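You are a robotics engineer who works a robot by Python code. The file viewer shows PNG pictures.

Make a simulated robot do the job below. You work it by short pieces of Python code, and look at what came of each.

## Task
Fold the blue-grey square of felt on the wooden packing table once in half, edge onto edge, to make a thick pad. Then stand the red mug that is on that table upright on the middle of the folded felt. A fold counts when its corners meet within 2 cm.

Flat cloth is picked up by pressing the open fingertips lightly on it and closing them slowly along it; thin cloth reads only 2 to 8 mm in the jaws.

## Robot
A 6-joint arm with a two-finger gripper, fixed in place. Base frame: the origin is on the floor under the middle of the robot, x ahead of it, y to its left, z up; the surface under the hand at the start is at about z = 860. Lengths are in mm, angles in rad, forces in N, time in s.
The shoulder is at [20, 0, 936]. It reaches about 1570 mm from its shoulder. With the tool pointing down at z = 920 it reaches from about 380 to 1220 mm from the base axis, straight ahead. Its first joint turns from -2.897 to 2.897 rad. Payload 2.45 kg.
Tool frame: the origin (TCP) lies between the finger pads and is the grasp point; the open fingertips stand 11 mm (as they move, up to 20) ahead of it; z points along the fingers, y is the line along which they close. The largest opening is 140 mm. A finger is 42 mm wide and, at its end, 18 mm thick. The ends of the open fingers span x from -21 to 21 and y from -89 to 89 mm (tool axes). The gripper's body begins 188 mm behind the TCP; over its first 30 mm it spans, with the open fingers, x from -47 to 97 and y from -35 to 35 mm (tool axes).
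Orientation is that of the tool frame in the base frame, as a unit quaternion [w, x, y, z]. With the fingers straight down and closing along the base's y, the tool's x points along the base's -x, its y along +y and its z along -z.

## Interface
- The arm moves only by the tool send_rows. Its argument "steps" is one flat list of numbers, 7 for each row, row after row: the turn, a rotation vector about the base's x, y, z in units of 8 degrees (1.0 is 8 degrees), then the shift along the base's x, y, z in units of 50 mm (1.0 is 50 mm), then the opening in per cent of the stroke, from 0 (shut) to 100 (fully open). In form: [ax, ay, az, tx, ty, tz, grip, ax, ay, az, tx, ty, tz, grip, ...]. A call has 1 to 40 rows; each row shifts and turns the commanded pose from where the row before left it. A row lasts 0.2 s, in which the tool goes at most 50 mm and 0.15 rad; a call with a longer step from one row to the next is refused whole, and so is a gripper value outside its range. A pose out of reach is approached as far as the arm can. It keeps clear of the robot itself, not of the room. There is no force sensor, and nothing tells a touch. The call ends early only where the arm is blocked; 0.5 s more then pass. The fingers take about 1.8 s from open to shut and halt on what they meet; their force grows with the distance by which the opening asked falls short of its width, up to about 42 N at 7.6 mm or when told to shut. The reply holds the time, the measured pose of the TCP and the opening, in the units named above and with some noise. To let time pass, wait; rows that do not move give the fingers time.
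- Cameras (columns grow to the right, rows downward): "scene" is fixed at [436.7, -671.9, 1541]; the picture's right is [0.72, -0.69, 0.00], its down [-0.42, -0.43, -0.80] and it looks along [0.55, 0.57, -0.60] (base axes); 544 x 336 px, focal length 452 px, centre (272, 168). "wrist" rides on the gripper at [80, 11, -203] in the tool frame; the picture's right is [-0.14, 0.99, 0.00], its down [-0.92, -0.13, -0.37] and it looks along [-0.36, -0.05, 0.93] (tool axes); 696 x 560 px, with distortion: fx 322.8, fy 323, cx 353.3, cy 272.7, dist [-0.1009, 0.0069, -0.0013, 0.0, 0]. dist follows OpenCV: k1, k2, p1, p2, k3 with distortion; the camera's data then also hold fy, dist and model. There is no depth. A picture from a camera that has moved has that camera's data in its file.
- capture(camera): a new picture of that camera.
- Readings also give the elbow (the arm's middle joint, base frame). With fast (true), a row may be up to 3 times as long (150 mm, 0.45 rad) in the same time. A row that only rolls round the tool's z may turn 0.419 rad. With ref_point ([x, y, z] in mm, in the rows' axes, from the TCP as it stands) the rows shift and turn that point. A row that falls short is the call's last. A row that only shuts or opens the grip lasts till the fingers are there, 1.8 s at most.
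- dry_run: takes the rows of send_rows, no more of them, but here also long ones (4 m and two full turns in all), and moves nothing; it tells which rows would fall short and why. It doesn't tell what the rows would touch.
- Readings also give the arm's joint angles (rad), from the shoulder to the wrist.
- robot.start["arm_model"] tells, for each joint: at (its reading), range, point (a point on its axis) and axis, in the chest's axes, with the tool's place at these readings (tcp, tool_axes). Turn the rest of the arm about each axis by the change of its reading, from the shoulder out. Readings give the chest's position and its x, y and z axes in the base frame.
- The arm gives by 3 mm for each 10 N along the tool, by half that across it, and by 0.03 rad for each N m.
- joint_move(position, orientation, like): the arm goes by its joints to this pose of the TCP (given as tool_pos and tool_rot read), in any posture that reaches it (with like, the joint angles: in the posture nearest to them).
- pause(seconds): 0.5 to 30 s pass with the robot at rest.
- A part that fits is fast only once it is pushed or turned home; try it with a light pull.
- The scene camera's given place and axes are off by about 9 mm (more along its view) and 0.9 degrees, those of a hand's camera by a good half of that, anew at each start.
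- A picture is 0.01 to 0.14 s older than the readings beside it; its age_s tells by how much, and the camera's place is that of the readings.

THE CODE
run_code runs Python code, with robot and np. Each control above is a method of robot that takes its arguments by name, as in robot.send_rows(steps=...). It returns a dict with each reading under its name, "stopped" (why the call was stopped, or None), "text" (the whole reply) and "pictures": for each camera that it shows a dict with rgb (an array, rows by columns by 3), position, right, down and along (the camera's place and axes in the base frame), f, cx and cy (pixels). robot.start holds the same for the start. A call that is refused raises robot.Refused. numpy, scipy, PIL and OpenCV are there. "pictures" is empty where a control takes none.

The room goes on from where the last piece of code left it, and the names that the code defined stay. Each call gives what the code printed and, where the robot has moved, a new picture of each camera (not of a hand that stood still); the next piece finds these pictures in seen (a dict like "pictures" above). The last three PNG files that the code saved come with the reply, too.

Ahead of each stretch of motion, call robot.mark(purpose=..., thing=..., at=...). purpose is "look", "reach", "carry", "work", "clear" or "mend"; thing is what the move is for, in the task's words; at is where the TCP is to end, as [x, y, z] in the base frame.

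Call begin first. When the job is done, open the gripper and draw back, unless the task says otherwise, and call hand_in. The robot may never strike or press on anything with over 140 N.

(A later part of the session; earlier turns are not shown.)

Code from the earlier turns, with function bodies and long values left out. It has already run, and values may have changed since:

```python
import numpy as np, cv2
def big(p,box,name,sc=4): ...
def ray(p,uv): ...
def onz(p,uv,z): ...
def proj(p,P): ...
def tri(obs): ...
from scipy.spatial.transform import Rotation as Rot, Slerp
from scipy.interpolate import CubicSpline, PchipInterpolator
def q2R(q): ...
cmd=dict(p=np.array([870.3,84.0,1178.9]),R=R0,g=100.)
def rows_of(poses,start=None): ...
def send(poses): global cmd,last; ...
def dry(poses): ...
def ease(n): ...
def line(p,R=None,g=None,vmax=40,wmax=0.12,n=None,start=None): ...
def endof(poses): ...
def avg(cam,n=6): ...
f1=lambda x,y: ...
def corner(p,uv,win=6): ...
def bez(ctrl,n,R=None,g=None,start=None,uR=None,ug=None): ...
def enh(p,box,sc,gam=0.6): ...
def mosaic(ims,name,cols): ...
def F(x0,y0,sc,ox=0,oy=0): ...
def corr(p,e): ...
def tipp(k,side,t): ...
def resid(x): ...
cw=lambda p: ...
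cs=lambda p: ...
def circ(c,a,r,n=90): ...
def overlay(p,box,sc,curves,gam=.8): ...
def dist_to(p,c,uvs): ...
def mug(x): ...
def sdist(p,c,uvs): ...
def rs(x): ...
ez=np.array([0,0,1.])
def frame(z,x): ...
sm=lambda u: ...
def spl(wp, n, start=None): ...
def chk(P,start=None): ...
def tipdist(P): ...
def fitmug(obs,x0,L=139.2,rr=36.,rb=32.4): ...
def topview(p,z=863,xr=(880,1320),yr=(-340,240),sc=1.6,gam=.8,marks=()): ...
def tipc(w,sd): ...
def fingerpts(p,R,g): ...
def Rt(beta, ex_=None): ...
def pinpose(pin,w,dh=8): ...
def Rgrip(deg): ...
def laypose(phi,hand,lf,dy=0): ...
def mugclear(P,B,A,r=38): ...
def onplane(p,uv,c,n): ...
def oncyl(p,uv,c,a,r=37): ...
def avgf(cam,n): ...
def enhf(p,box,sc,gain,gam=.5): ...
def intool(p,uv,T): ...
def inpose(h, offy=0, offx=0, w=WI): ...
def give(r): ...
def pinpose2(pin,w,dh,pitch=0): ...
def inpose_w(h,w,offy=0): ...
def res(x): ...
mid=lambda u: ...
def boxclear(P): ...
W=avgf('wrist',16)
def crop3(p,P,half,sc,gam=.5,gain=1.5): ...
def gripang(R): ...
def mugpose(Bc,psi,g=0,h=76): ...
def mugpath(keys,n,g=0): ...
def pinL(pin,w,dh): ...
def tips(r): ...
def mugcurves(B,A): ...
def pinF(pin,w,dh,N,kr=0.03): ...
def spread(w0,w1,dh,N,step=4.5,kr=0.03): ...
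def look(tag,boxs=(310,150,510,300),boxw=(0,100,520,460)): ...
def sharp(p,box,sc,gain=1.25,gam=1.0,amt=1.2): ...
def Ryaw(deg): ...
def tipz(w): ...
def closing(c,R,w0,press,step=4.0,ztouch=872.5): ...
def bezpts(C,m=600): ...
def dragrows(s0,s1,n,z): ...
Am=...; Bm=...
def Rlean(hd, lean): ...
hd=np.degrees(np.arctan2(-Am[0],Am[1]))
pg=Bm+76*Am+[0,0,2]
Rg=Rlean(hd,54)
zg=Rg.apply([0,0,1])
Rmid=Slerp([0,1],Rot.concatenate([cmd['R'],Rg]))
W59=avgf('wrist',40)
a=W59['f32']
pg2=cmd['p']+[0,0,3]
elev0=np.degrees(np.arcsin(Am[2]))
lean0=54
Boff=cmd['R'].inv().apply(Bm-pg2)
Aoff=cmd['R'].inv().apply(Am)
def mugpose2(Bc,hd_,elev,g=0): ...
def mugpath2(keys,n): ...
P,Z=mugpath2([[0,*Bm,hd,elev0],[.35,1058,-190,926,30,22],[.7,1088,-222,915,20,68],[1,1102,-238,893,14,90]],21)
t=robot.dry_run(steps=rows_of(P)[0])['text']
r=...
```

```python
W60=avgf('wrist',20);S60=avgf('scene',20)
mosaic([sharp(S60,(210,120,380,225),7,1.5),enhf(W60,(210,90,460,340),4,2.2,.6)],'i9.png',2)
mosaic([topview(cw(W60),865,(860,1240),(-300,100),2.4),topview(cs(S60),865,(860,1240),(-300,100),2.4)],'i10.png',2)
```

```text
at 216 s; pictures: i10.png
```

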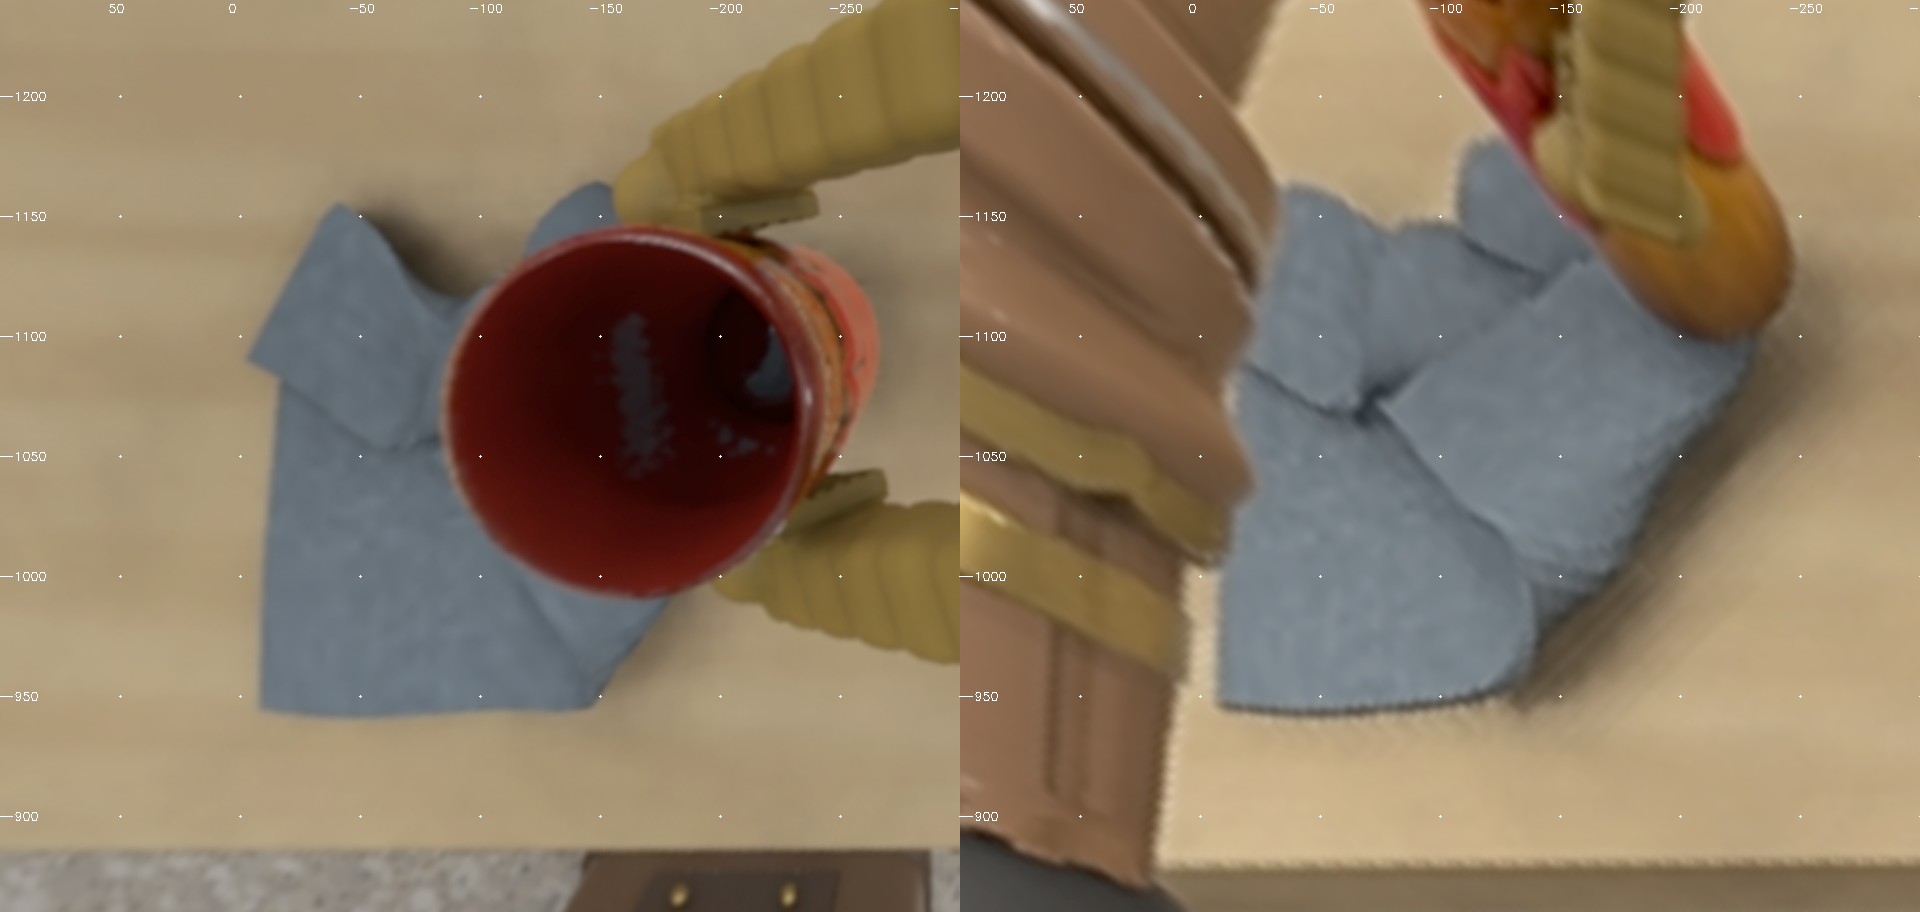

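View /workdir/runs/start0/i9.png

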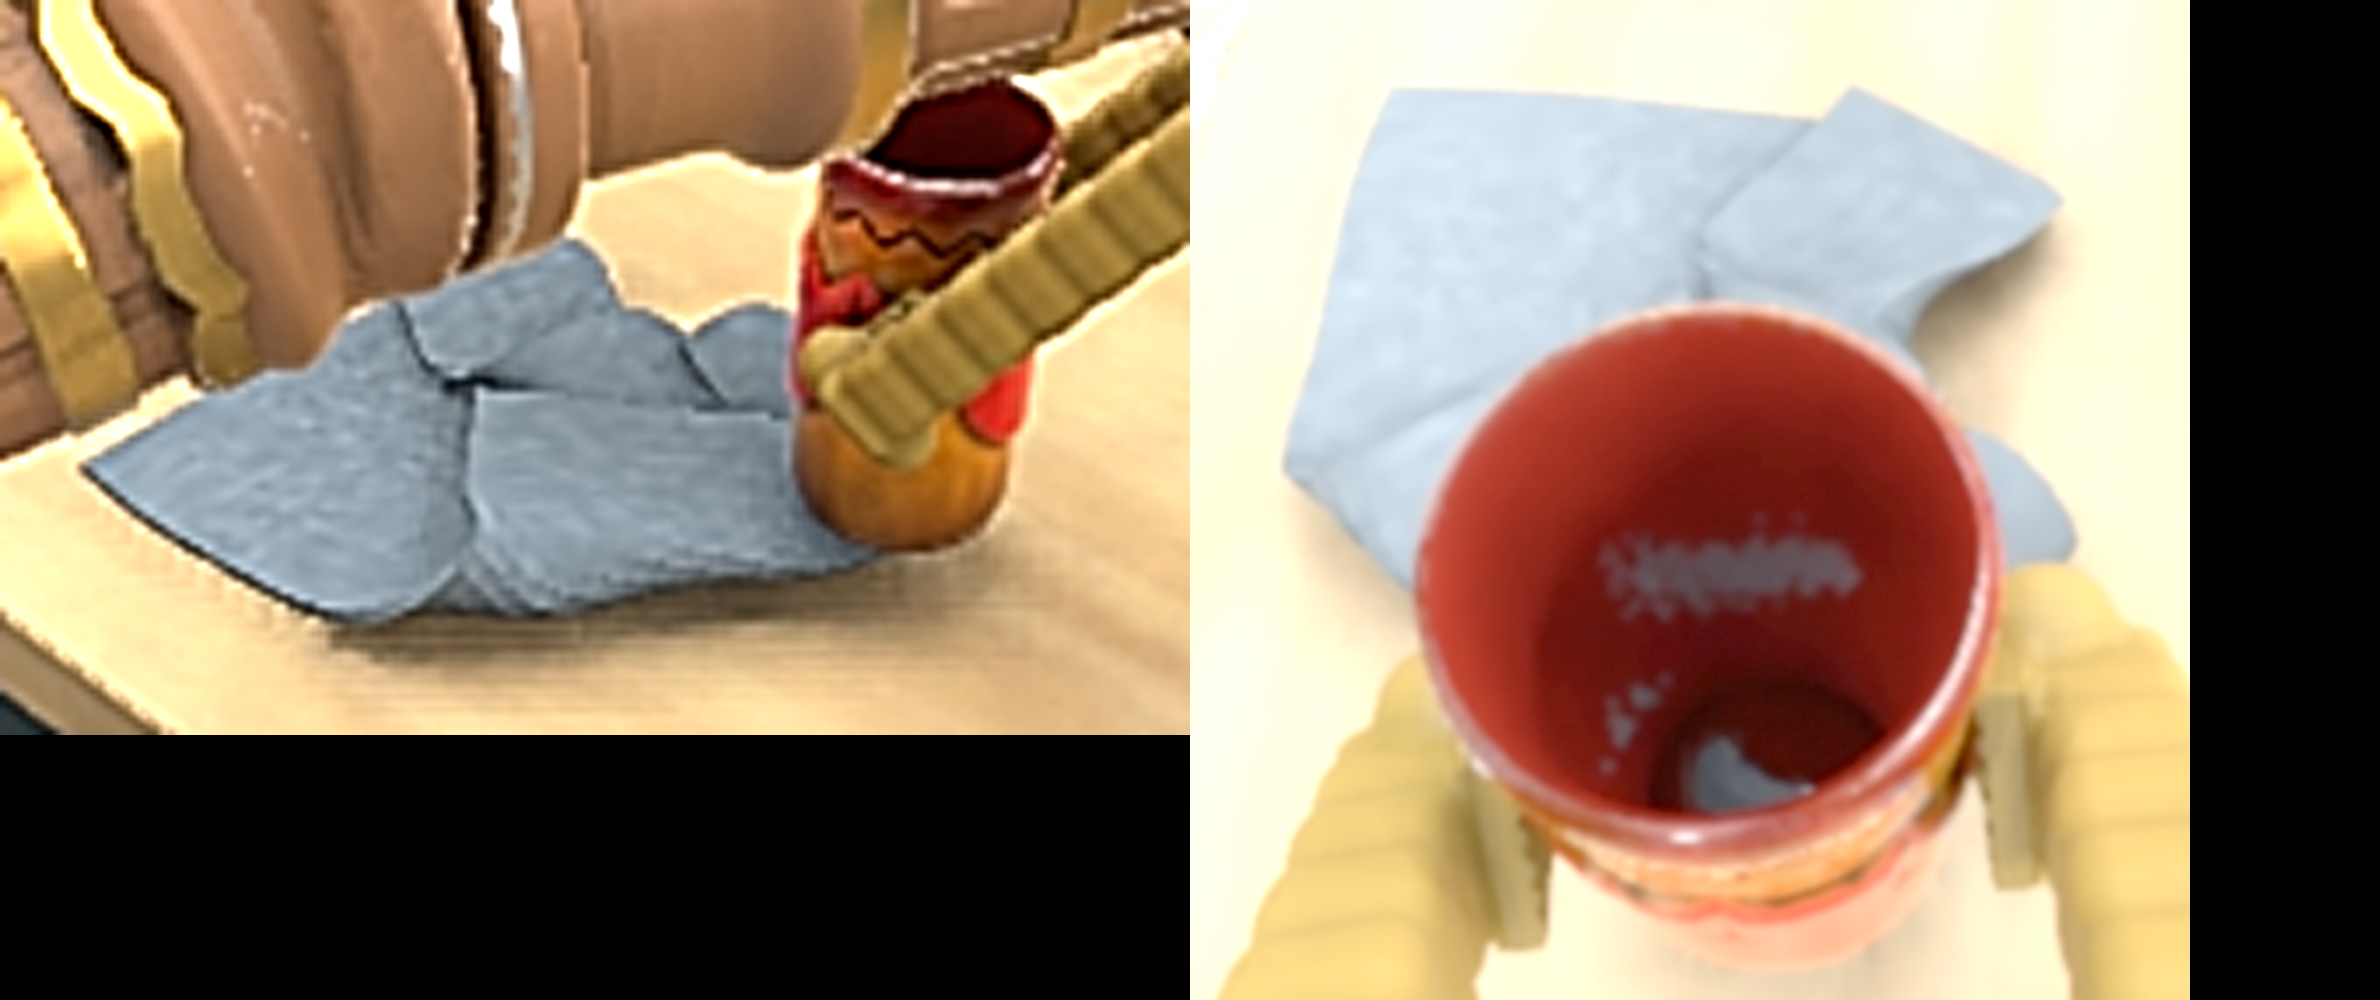

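```python
pe=mugpose2((1103,-241,872),14,90)
r=send(line(*pe,n=6));print(give(r),np.array(r['tool_pos'])-cmd['p'])
```

```text
t 217.8 pos [1103.7, -248.9, 949.6] cmd [1104.2 -245.8  947.8] rot err deg [ 0.9 -0.2 -0.2] w 73.8 stopped None
3.18835509162871 [-0.5 -3.1  1.8]
at 218 s; pictures: scene, wrist
```

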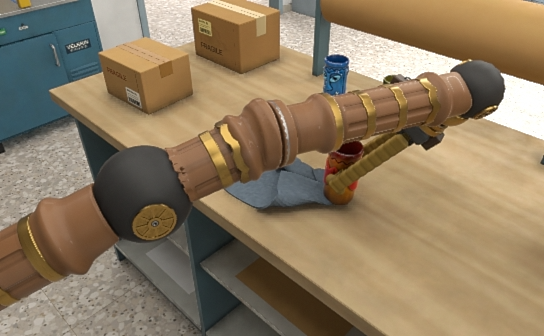

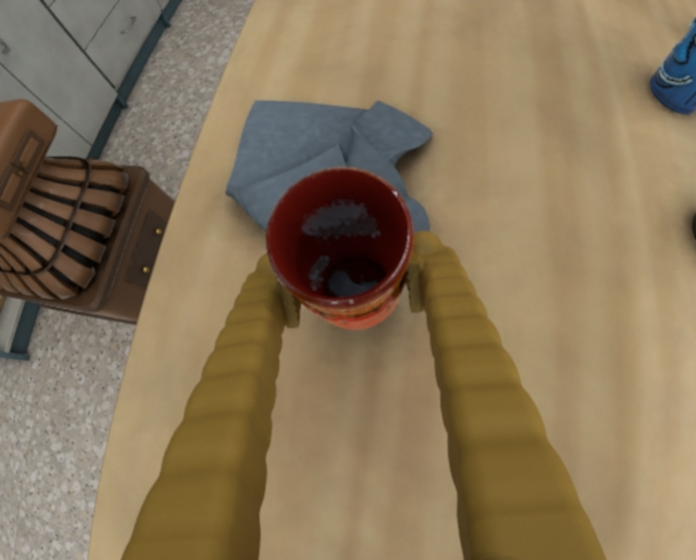

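```python
W61=avgf('wrist',10);S61=avgf('scene',20)
Ract=q2R(last['tool_rot']);pact=np.array(last['tool_pos'])
Bp=pact+Ract.apply(Boff);Ap=Ract.apply(Aoff);print(Bp,Ap.round(3).tolist())
mosaic([overlay(cs(S61),(300,125,385,220),11,mugcurves(Bp,Ap)[:2],.7),overlay(cw(W61),(250,150,450,350),5,mugcurves(Bp,Ap)[:2]+[circ(Bp+8*Ap,Ap,29)],.5)],'j1.png',2)
```

```text
[1102.8 -242.9  873.9] [-0.004, -0.015, 1.0]
at 218 s; pictures: j1.png
```

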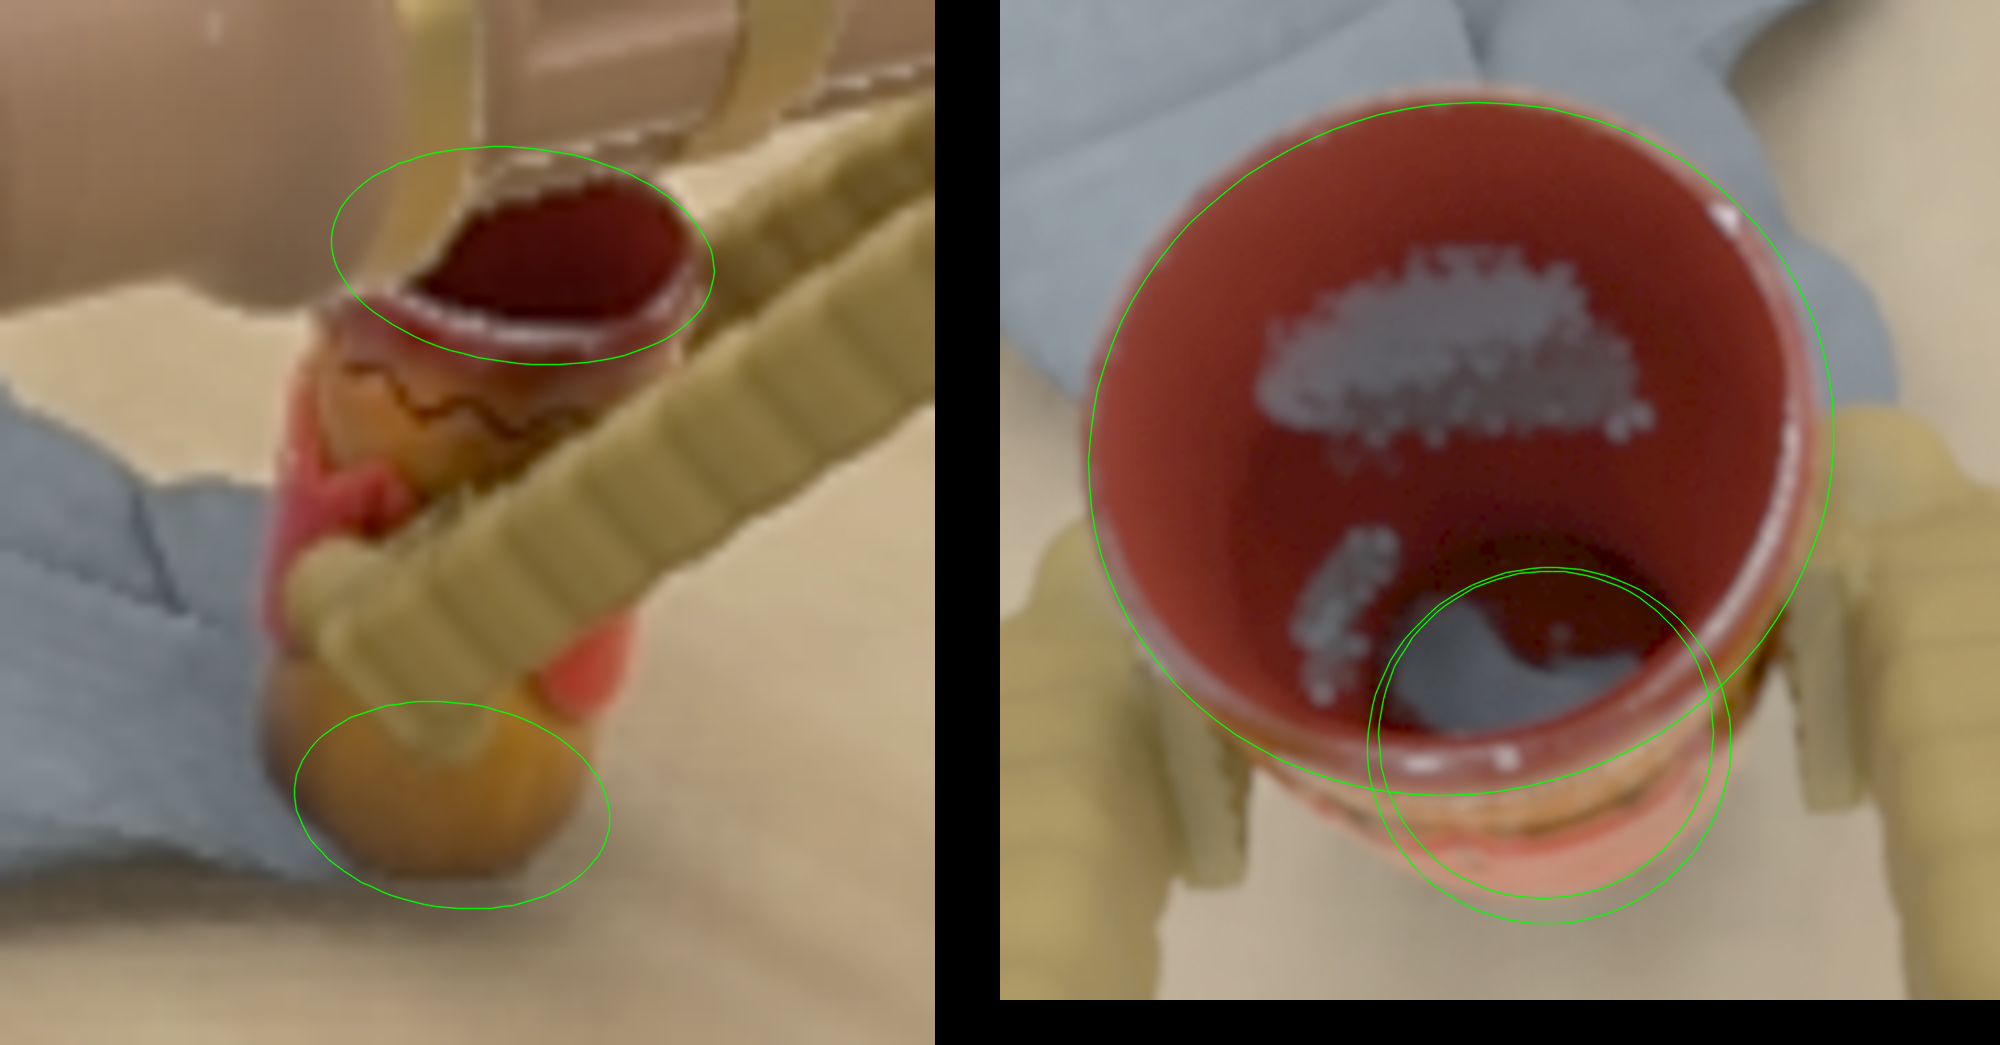

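View /workdir/runs/start0/j1.png

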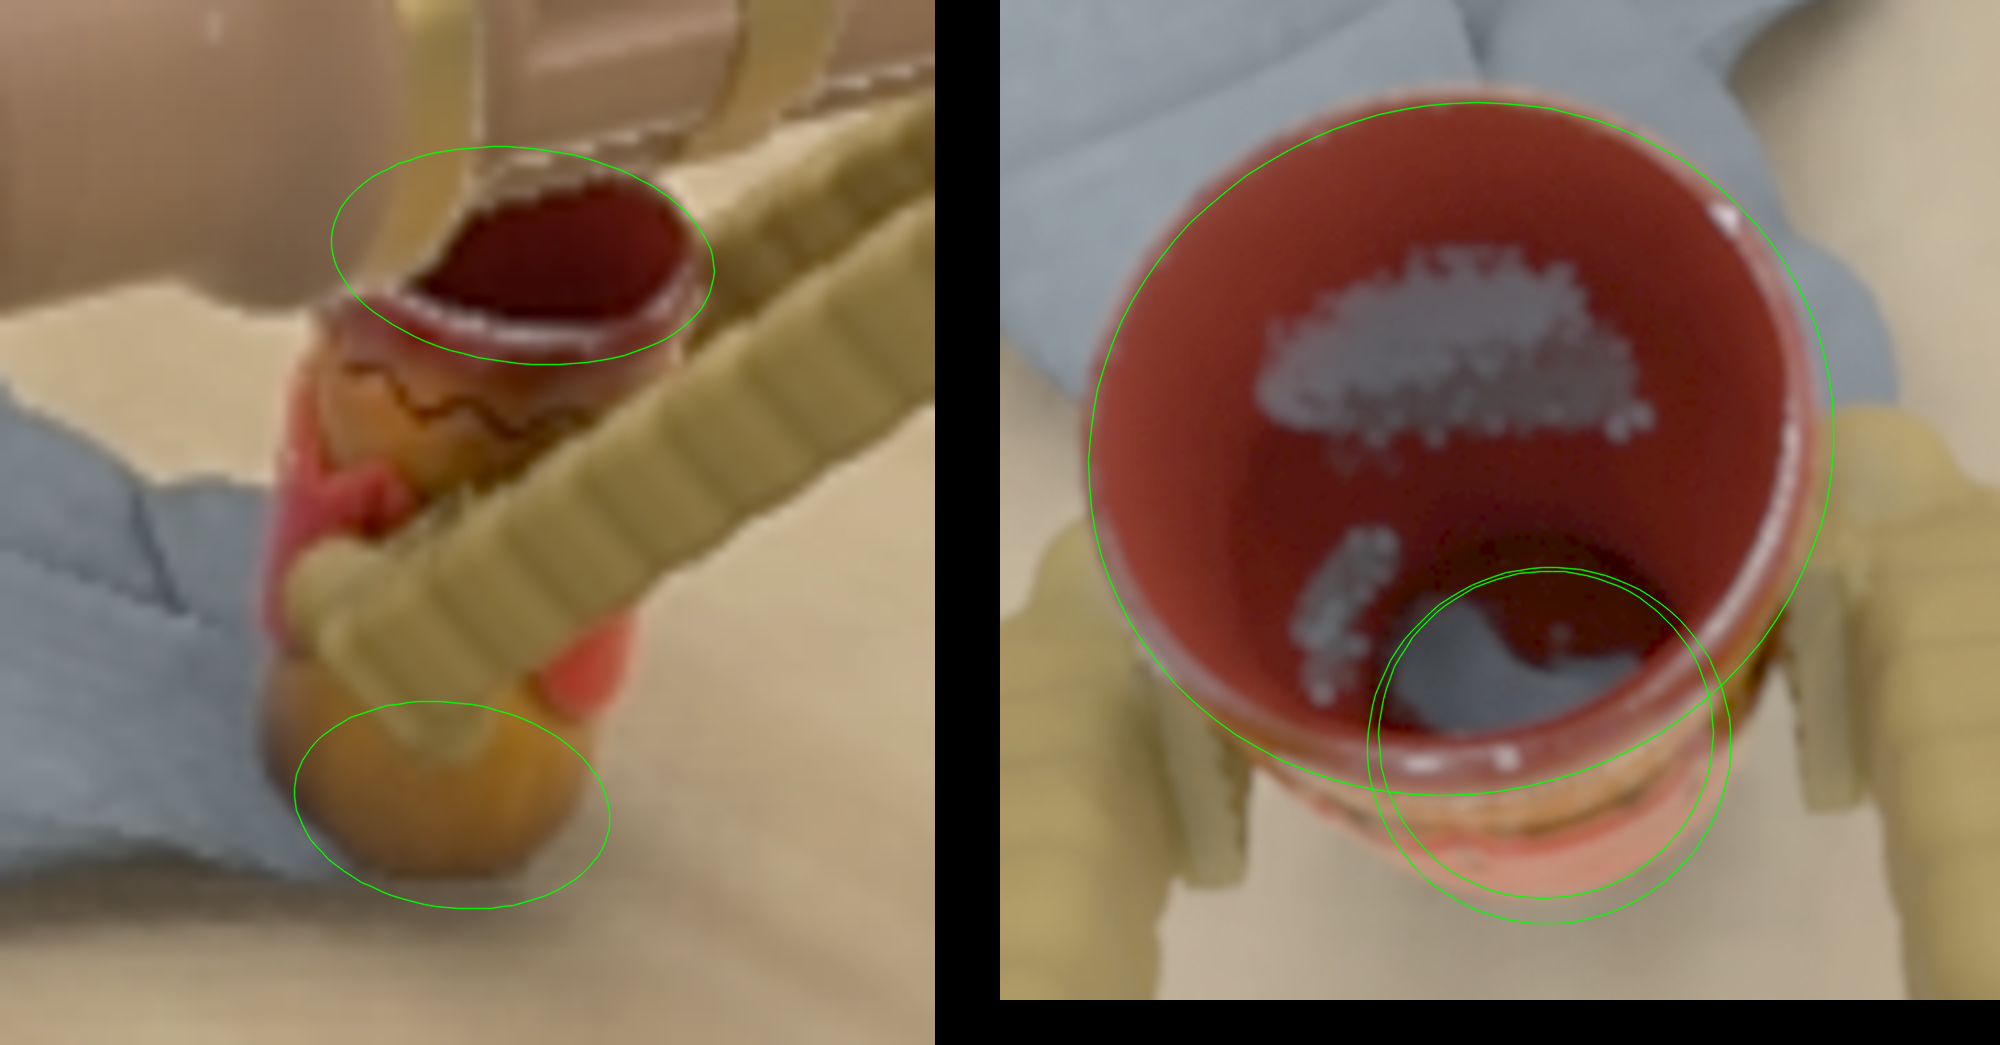

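```python
pe=mugpose2((1094,-204,877),14,86.5)
P=spl([(.35,cmd['p']+[-2,10,16],cmd['R'],0),(.7,pe[0]+[1,-4,12],pe[1],0),(1,*pe)],9);chk(P)
robot.mark(purpose='mend',thing='red mug',at=[float(v) for v in pe[0]])
r=send(P);print(give(r),np.array(r['tool_pos'])-cmd['p'])
W62=avgf('wrist',10);S62=avgf('scene',16)
Ract=q2R(last['tool_rot']);pact=np.array(last['tool_pos'])
Bp=pact+Ract.apply(Boff);Ap=Ract.apply(Aoff);print(Bp,Ap.round(3).tolist())
mosaic([overlay(cs(S62),(280,120,375,220),10,mugcurves(Bp,Ap)[:2],.7),overlay(cw(W62),(230,130,470,370),4,mugcurves(Bp,Ap)[:2]+[circ(Bp+8*Ap,Ap,29)],.5)],'j2.png',2)
```

```text
rows 9 max mm 11.4 max rad 0.028
t 219.9 pos [1092.9, -205.7, 953.5] cmd [1094.1 -204.3  952.9] rot err deg [0.1 0.3 0.1] w 73.8 stopped None
1.0396013109815052 [-1.2 -1.4  0.6]
[1092.5 -205.2  877.6] [-0.01, 0.058, 0.998]
at 220 s; pictures: scene, wrist, j2.png
```

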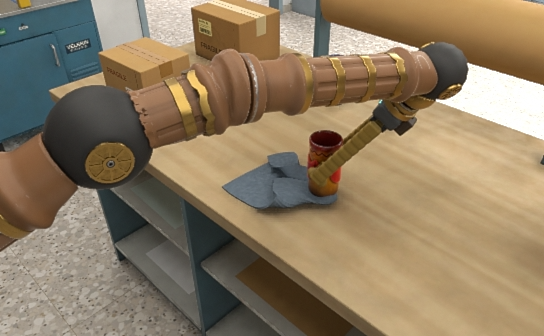

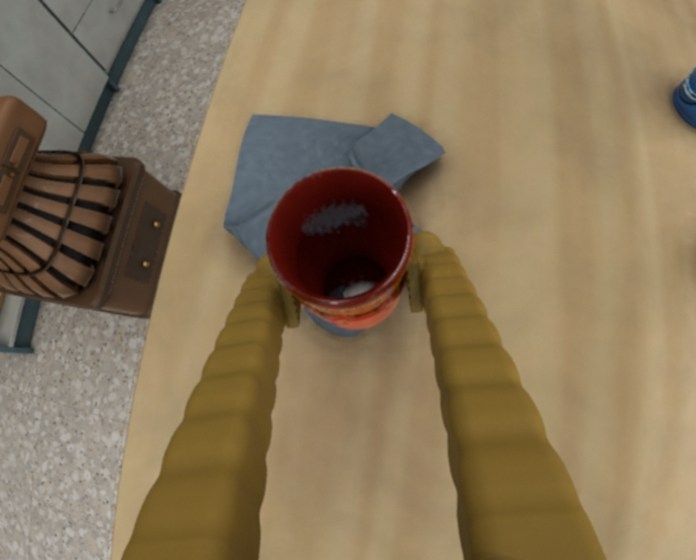

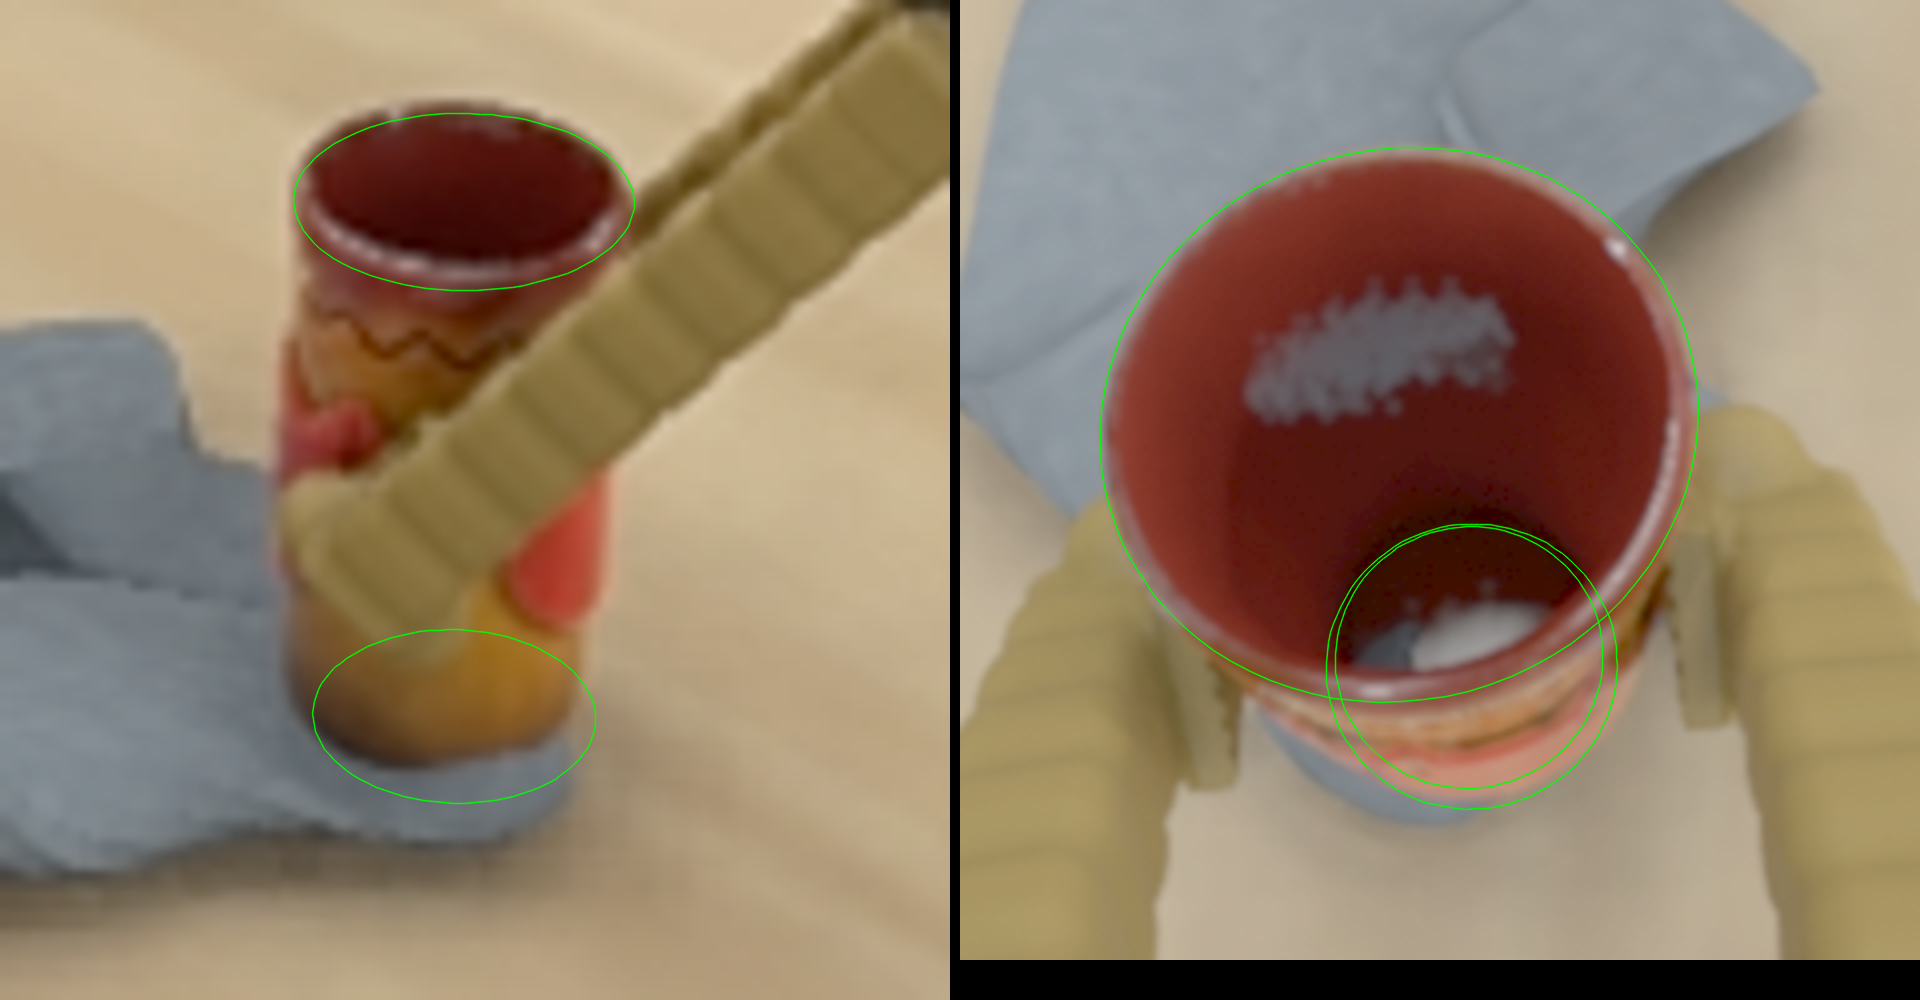

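```python
p=cmd['p']+[0,0,-2.5]
r=send(line(p,n=2)+[(p,cmd['R'],61)]);print(give(r),np.array(r['tool_pos'])-cmd['p'])
W63=avgf('wrist',10);S63=avgf('scene',16)
mosaic([overlay(cs(S63),(280,120,375,220),10,mugcurves(Bp,Ap)[:2],.7),overlay(cw(W63),(230,130,470,370),4,mugcurves(Bp,Ap)[:2],.5)],'j3.png',2)
```

```text
t 221.2 pos [1092.8, -205.1, 950.3] cmd [1094.1 -204.3  950.4] rot err deg [0.2 0.2 0. ] w 85.3 stopped None
0.11843446917021692 [-1.3 -0.8 -0.1]
at 221 s; pictures: scene, wrist, j3.png
```

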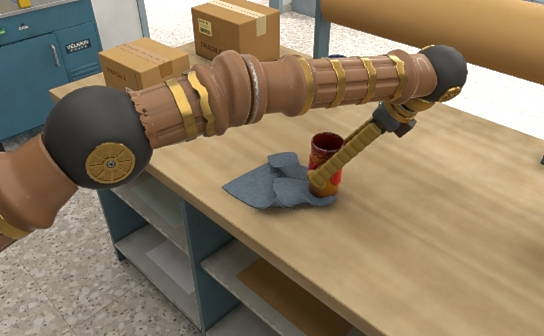

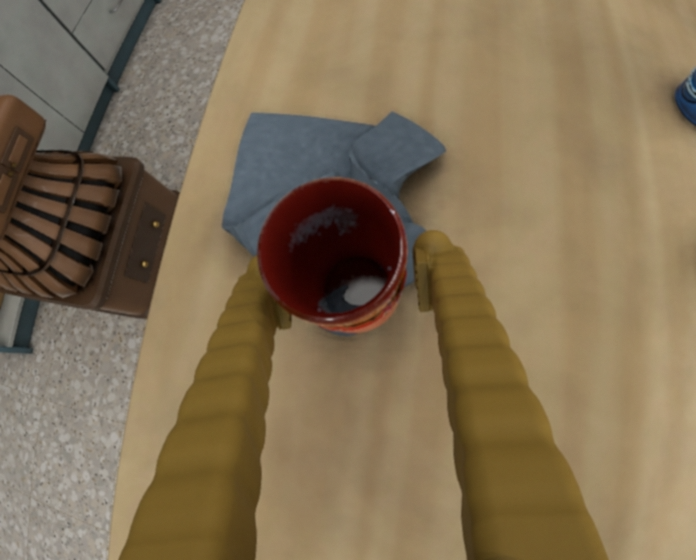

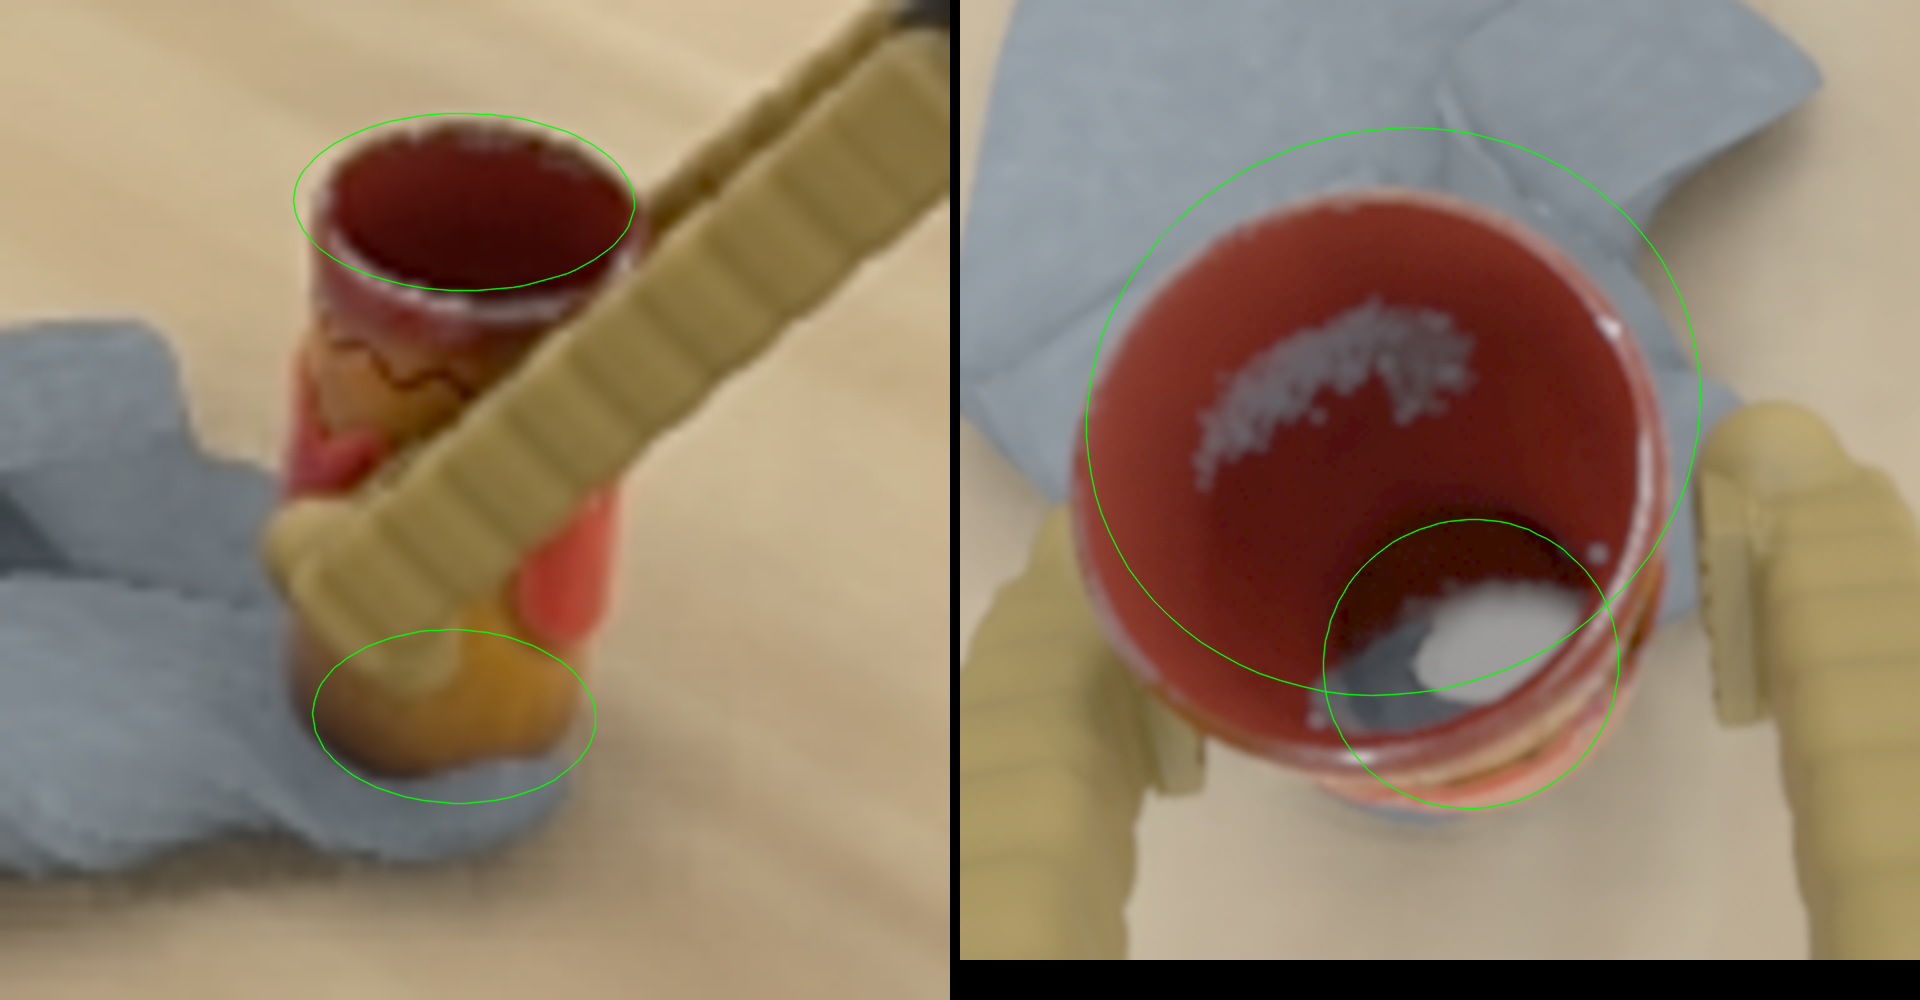

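```python
r=send([(cmd['p'],cmd['R'],76)])
W64=avgf('wrist',10);S64=avgf('scene',16)
mosaic([overlay(cs(S64),(280,120,375,220),10,mugcurves(Bp,Ap)[:2],.7),overlay(cw(W64),(230,130,470,370),4,mugcurves(Bp,Ap)[:2],.5)],'j4.png',2)
```

```text
t 222.2 pos [1093.2, -204.1, 950.8] cmd [1094.1 -204.3  950.4] rot err deg [0.2 0.2 0. ] w 106.2 stopped None
at 222 s; pictures: scene, wrist, j4.png
```

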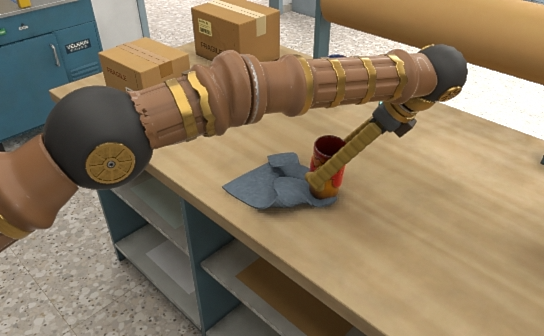

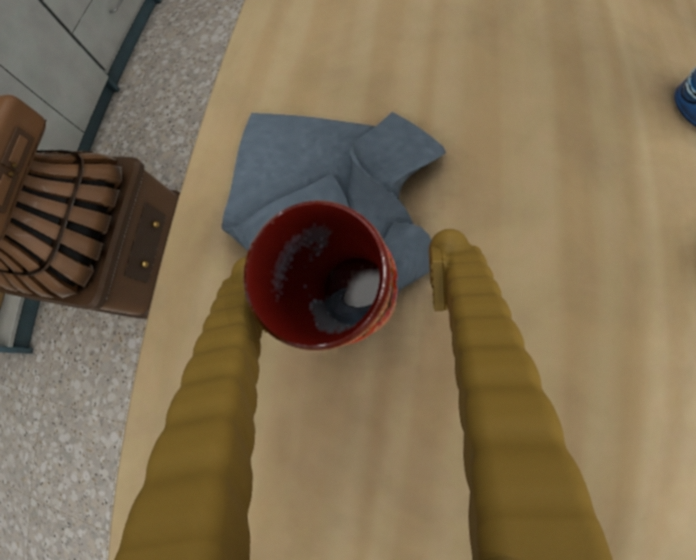

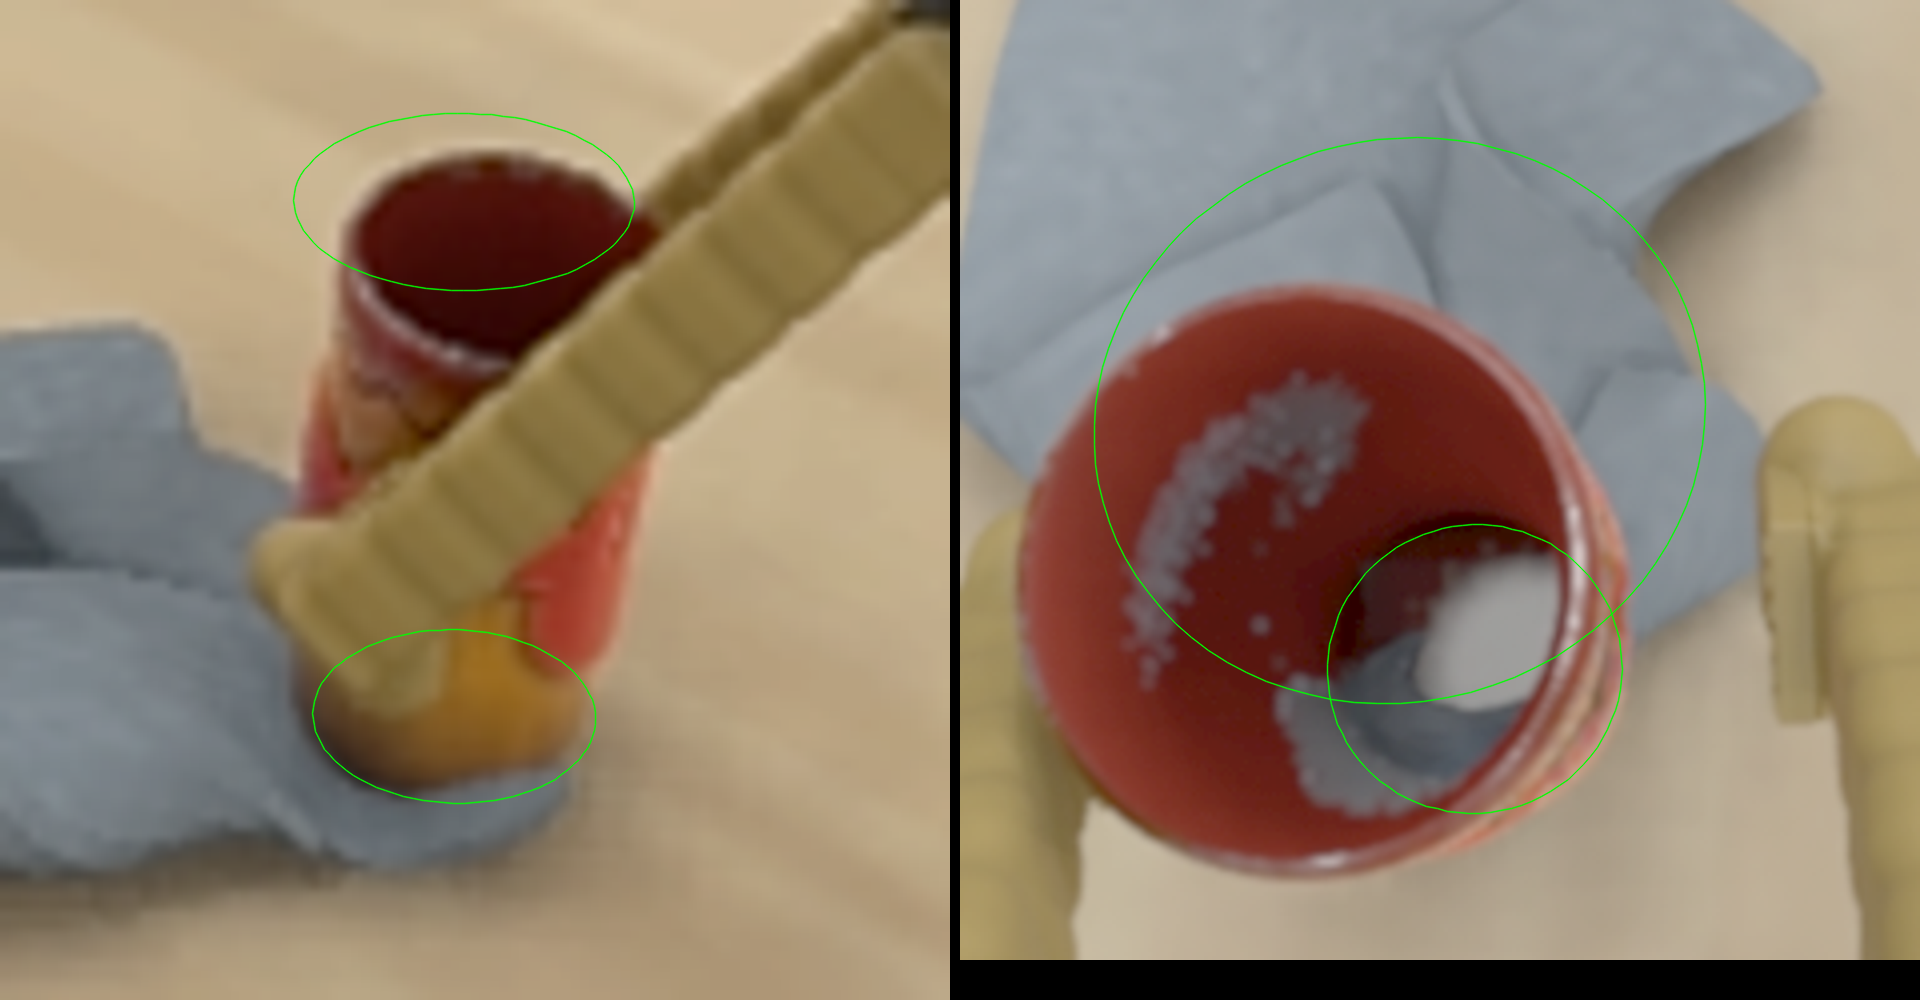

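```python
W64=avgf('wrist',10);S64=avgf('scene',16)
C,CS_=cw(W64),cs(S64);fs=F(280,120,10);fw=F(230,130,4,960)
Bm,Am=fitmug([(C,'rim',[fw(*x) for x in [(1310,283),(1440,315),(1545,400),(1592,560),(1570,700),(1480,820),(1320,880),(1180,850),(1060,730),(1020,580),(1060,440),(1180,315)]],1),
 (CS_,'rim',[fs(*x) for x in [(490,150),(400,175),(342,250),(375,335),(450,375),(600,178)]],1),(CS_,'base',[fs(*x) for x in [(310,705),(345,760),(400,786),(578,720)]],.7)],[1090,-200,876,-0.1,-0.15,1])
print('lean',np.degrees(np.arccos(Am[2])),'dir',np.degrees(np.arctan2(Am[1],Am[0])),'rim',Bm+139*Am)
def fingerclear(p,R,w,B,A):
    out=[]
    for sd in(-1,1):
        T=tipc(w,sd);Pv=np.array([0,sd*22,-180.])
        pts=np.array([T+(Pv-T)*t+[x,0,0] for t in np.linspace(0,1,40) for x in np.linspace(-12,12,5)])
        X=p+R.apply(pts);hh=(X-B)@A;rad=np.linalg.norm(X-B-hh[:,None]*A,axis=1)
        rr=np.interp(hh,[0,10,50,100,115,139],[32.4,36,39,38,35,36]);d=np.hypot(np.maximum(rad-rr,0),np.maximum(np.maximum(hh-139,-hh),0))-10
        out.append((round(d.min(),1),round(hh[d.argmin()])))
    return out
print(fingerclear(np.array(last['tool_pos']),q2R(last['tool_rot']),last['width'],Bm,Am))
mosaic([overlay(CS_,(280,120,375,220),10,mugcurves(Bm,Am)[:2],.7),overlay(C,(200,130,470,400),4,mugcurves(Bm,Am)[:2],.5)],'j5.png',2)
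```

```text
base [1100.4 -194.4  874.7] axis [-0.14, -0.172, 0.975] elev 77.2 rin 31.5 [ 0.  -1.1 -1.5  0.5 -0.7  0.2  0.1 -0.9 -1.1 -0.7  1.   0.1  0.   0.7
  0.3 -0.1 -1.  -1.9  0.5 -0.4 -0.2 -0.4  0.2  0. ]
lean 12.778478402858571 dir -129.12416732375846 rim [1081.  -218.3 1010.3]
[(np.float64(-9.1), 140), (np.float64(15.6), 54)]
at 222 s; pictures: none, as the robot has not moved
```

View /workdir/runs/start0/j5.png

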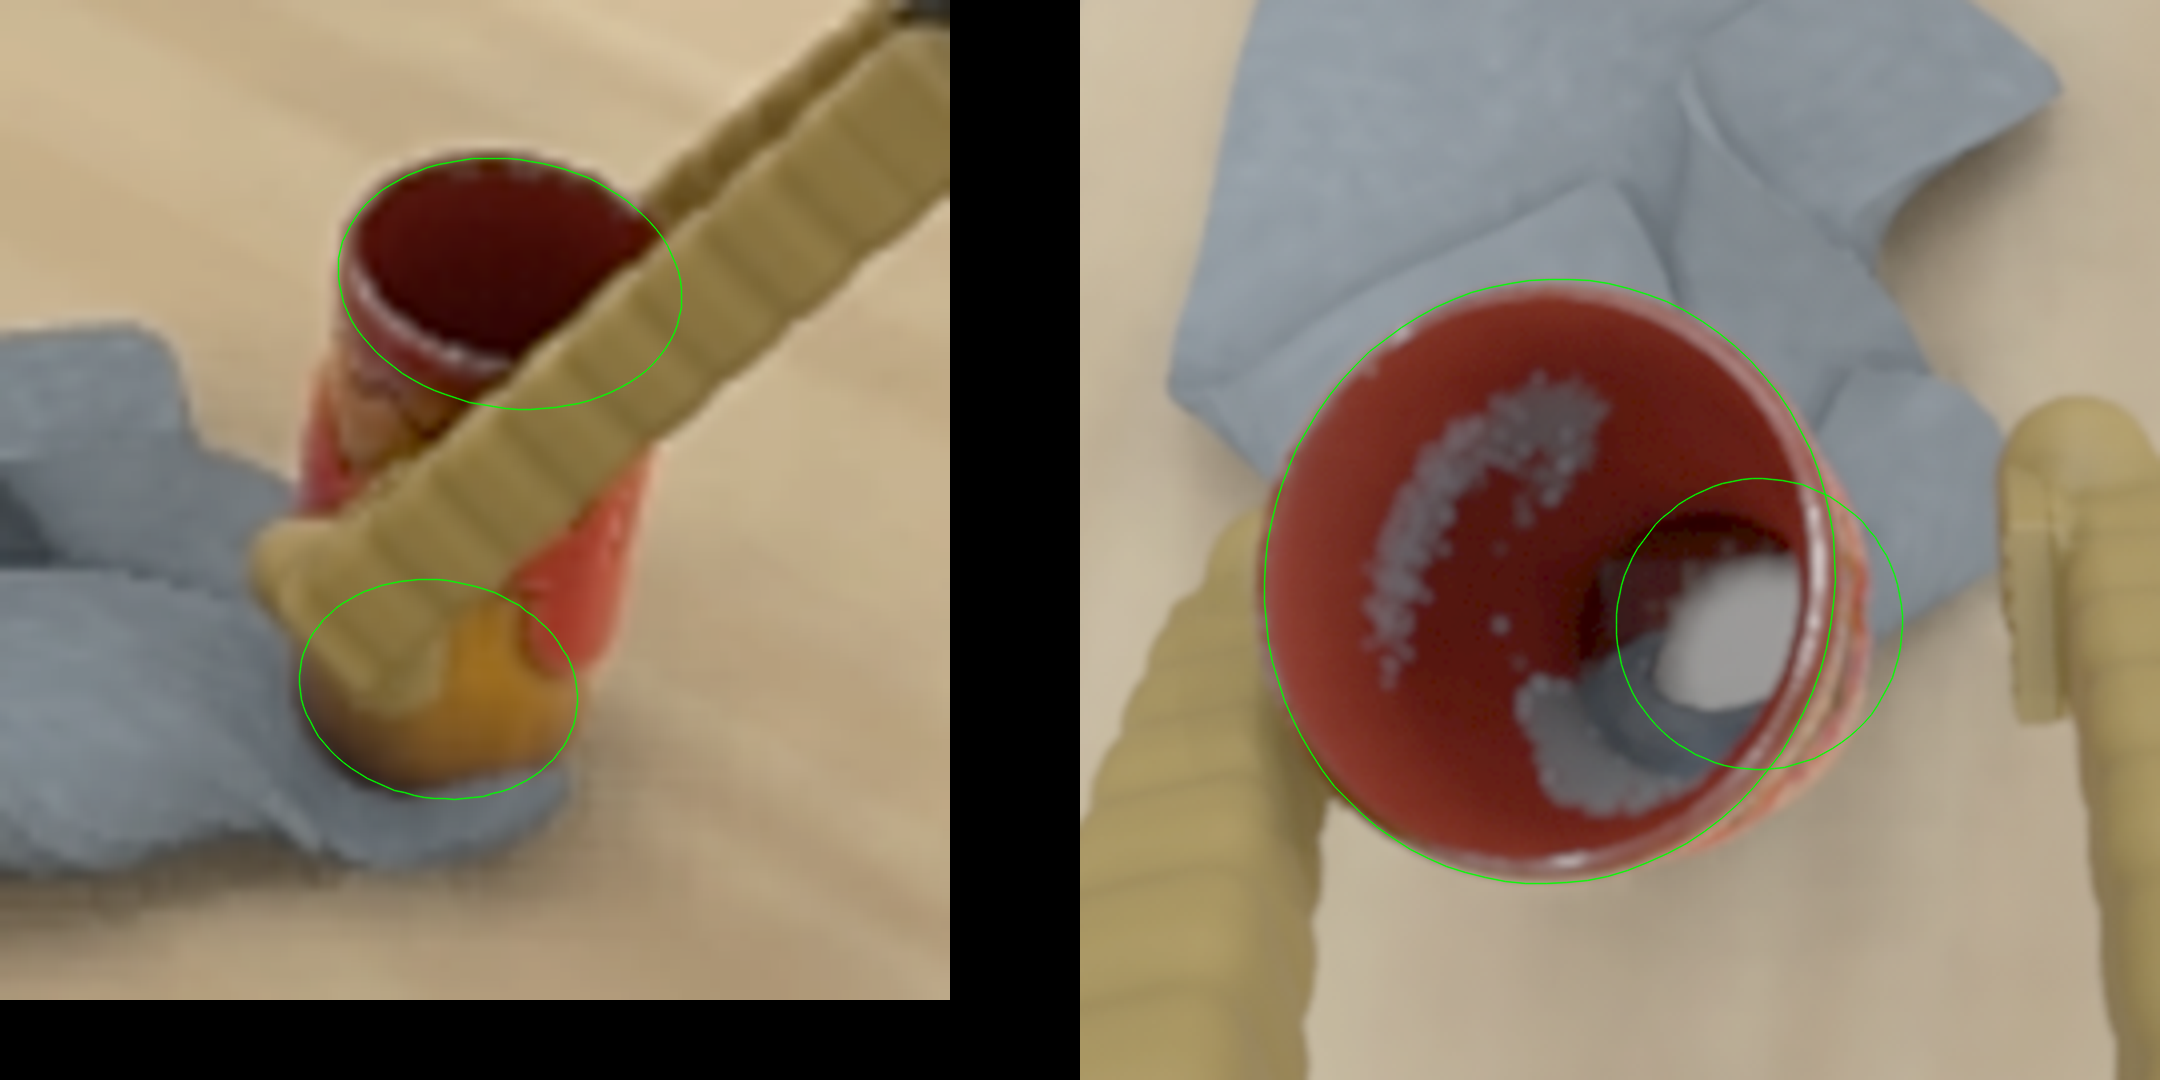

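```python
Bc=np.array([1092.5,-201,876.]);Ac=np.array([-0.01,-0.05,1]);Ac/=np.linalg.norm(Ac)
l0=lean0-(86.5-elev0);print(l0)
p0=cmd['p'].copy();pg=Bc+76*Ac
P=[(p0,cmd['R'],69),(p0,cmd['R'],62.5)]
for u in ease(19):
    P.append((p0+(pg-p0)*u+ez*32*np.sin(np.pi*u)**1.0,Rlean(14,l0+(47-l0)*u),62.5))
chk(P)
print([fingerclear(p,R,g*1.4,Bc,Ac) for p,R,g in P[1::3]])
Q=P+[(np.array([1100,-290,950.]),Rlean(7,0),0),(np.array([1103,-338,899.]),Rlean(0,-40),0)]
print(robot.dry_run(steps=rows_of(Q)[0])['text'])
```

```text
-34.97662481116146
rows 21 max mm 5.5 max rad 0.118
[[(np.float64(-2.1), 103), (np.float64(3.4), 101)], [(np.float64(-3.8), 140), (np.float64(2.9), 138)], [(np.float64(-3.7), 142), (np.float64(2.2), 140)], [(np.float64(-1.4), 139), (np.float64(3.4), 141)], [(np.float64(-1.4), 139), (np.float64(2.6), 142)], [(np.float64(1.8), 100), (np.float64(3.1), 101)], [(np.float64(1.0), 100), (np.float64(1.9), 98)]]
every row is in reach
at 222 s; pictures: scene, wrist
```

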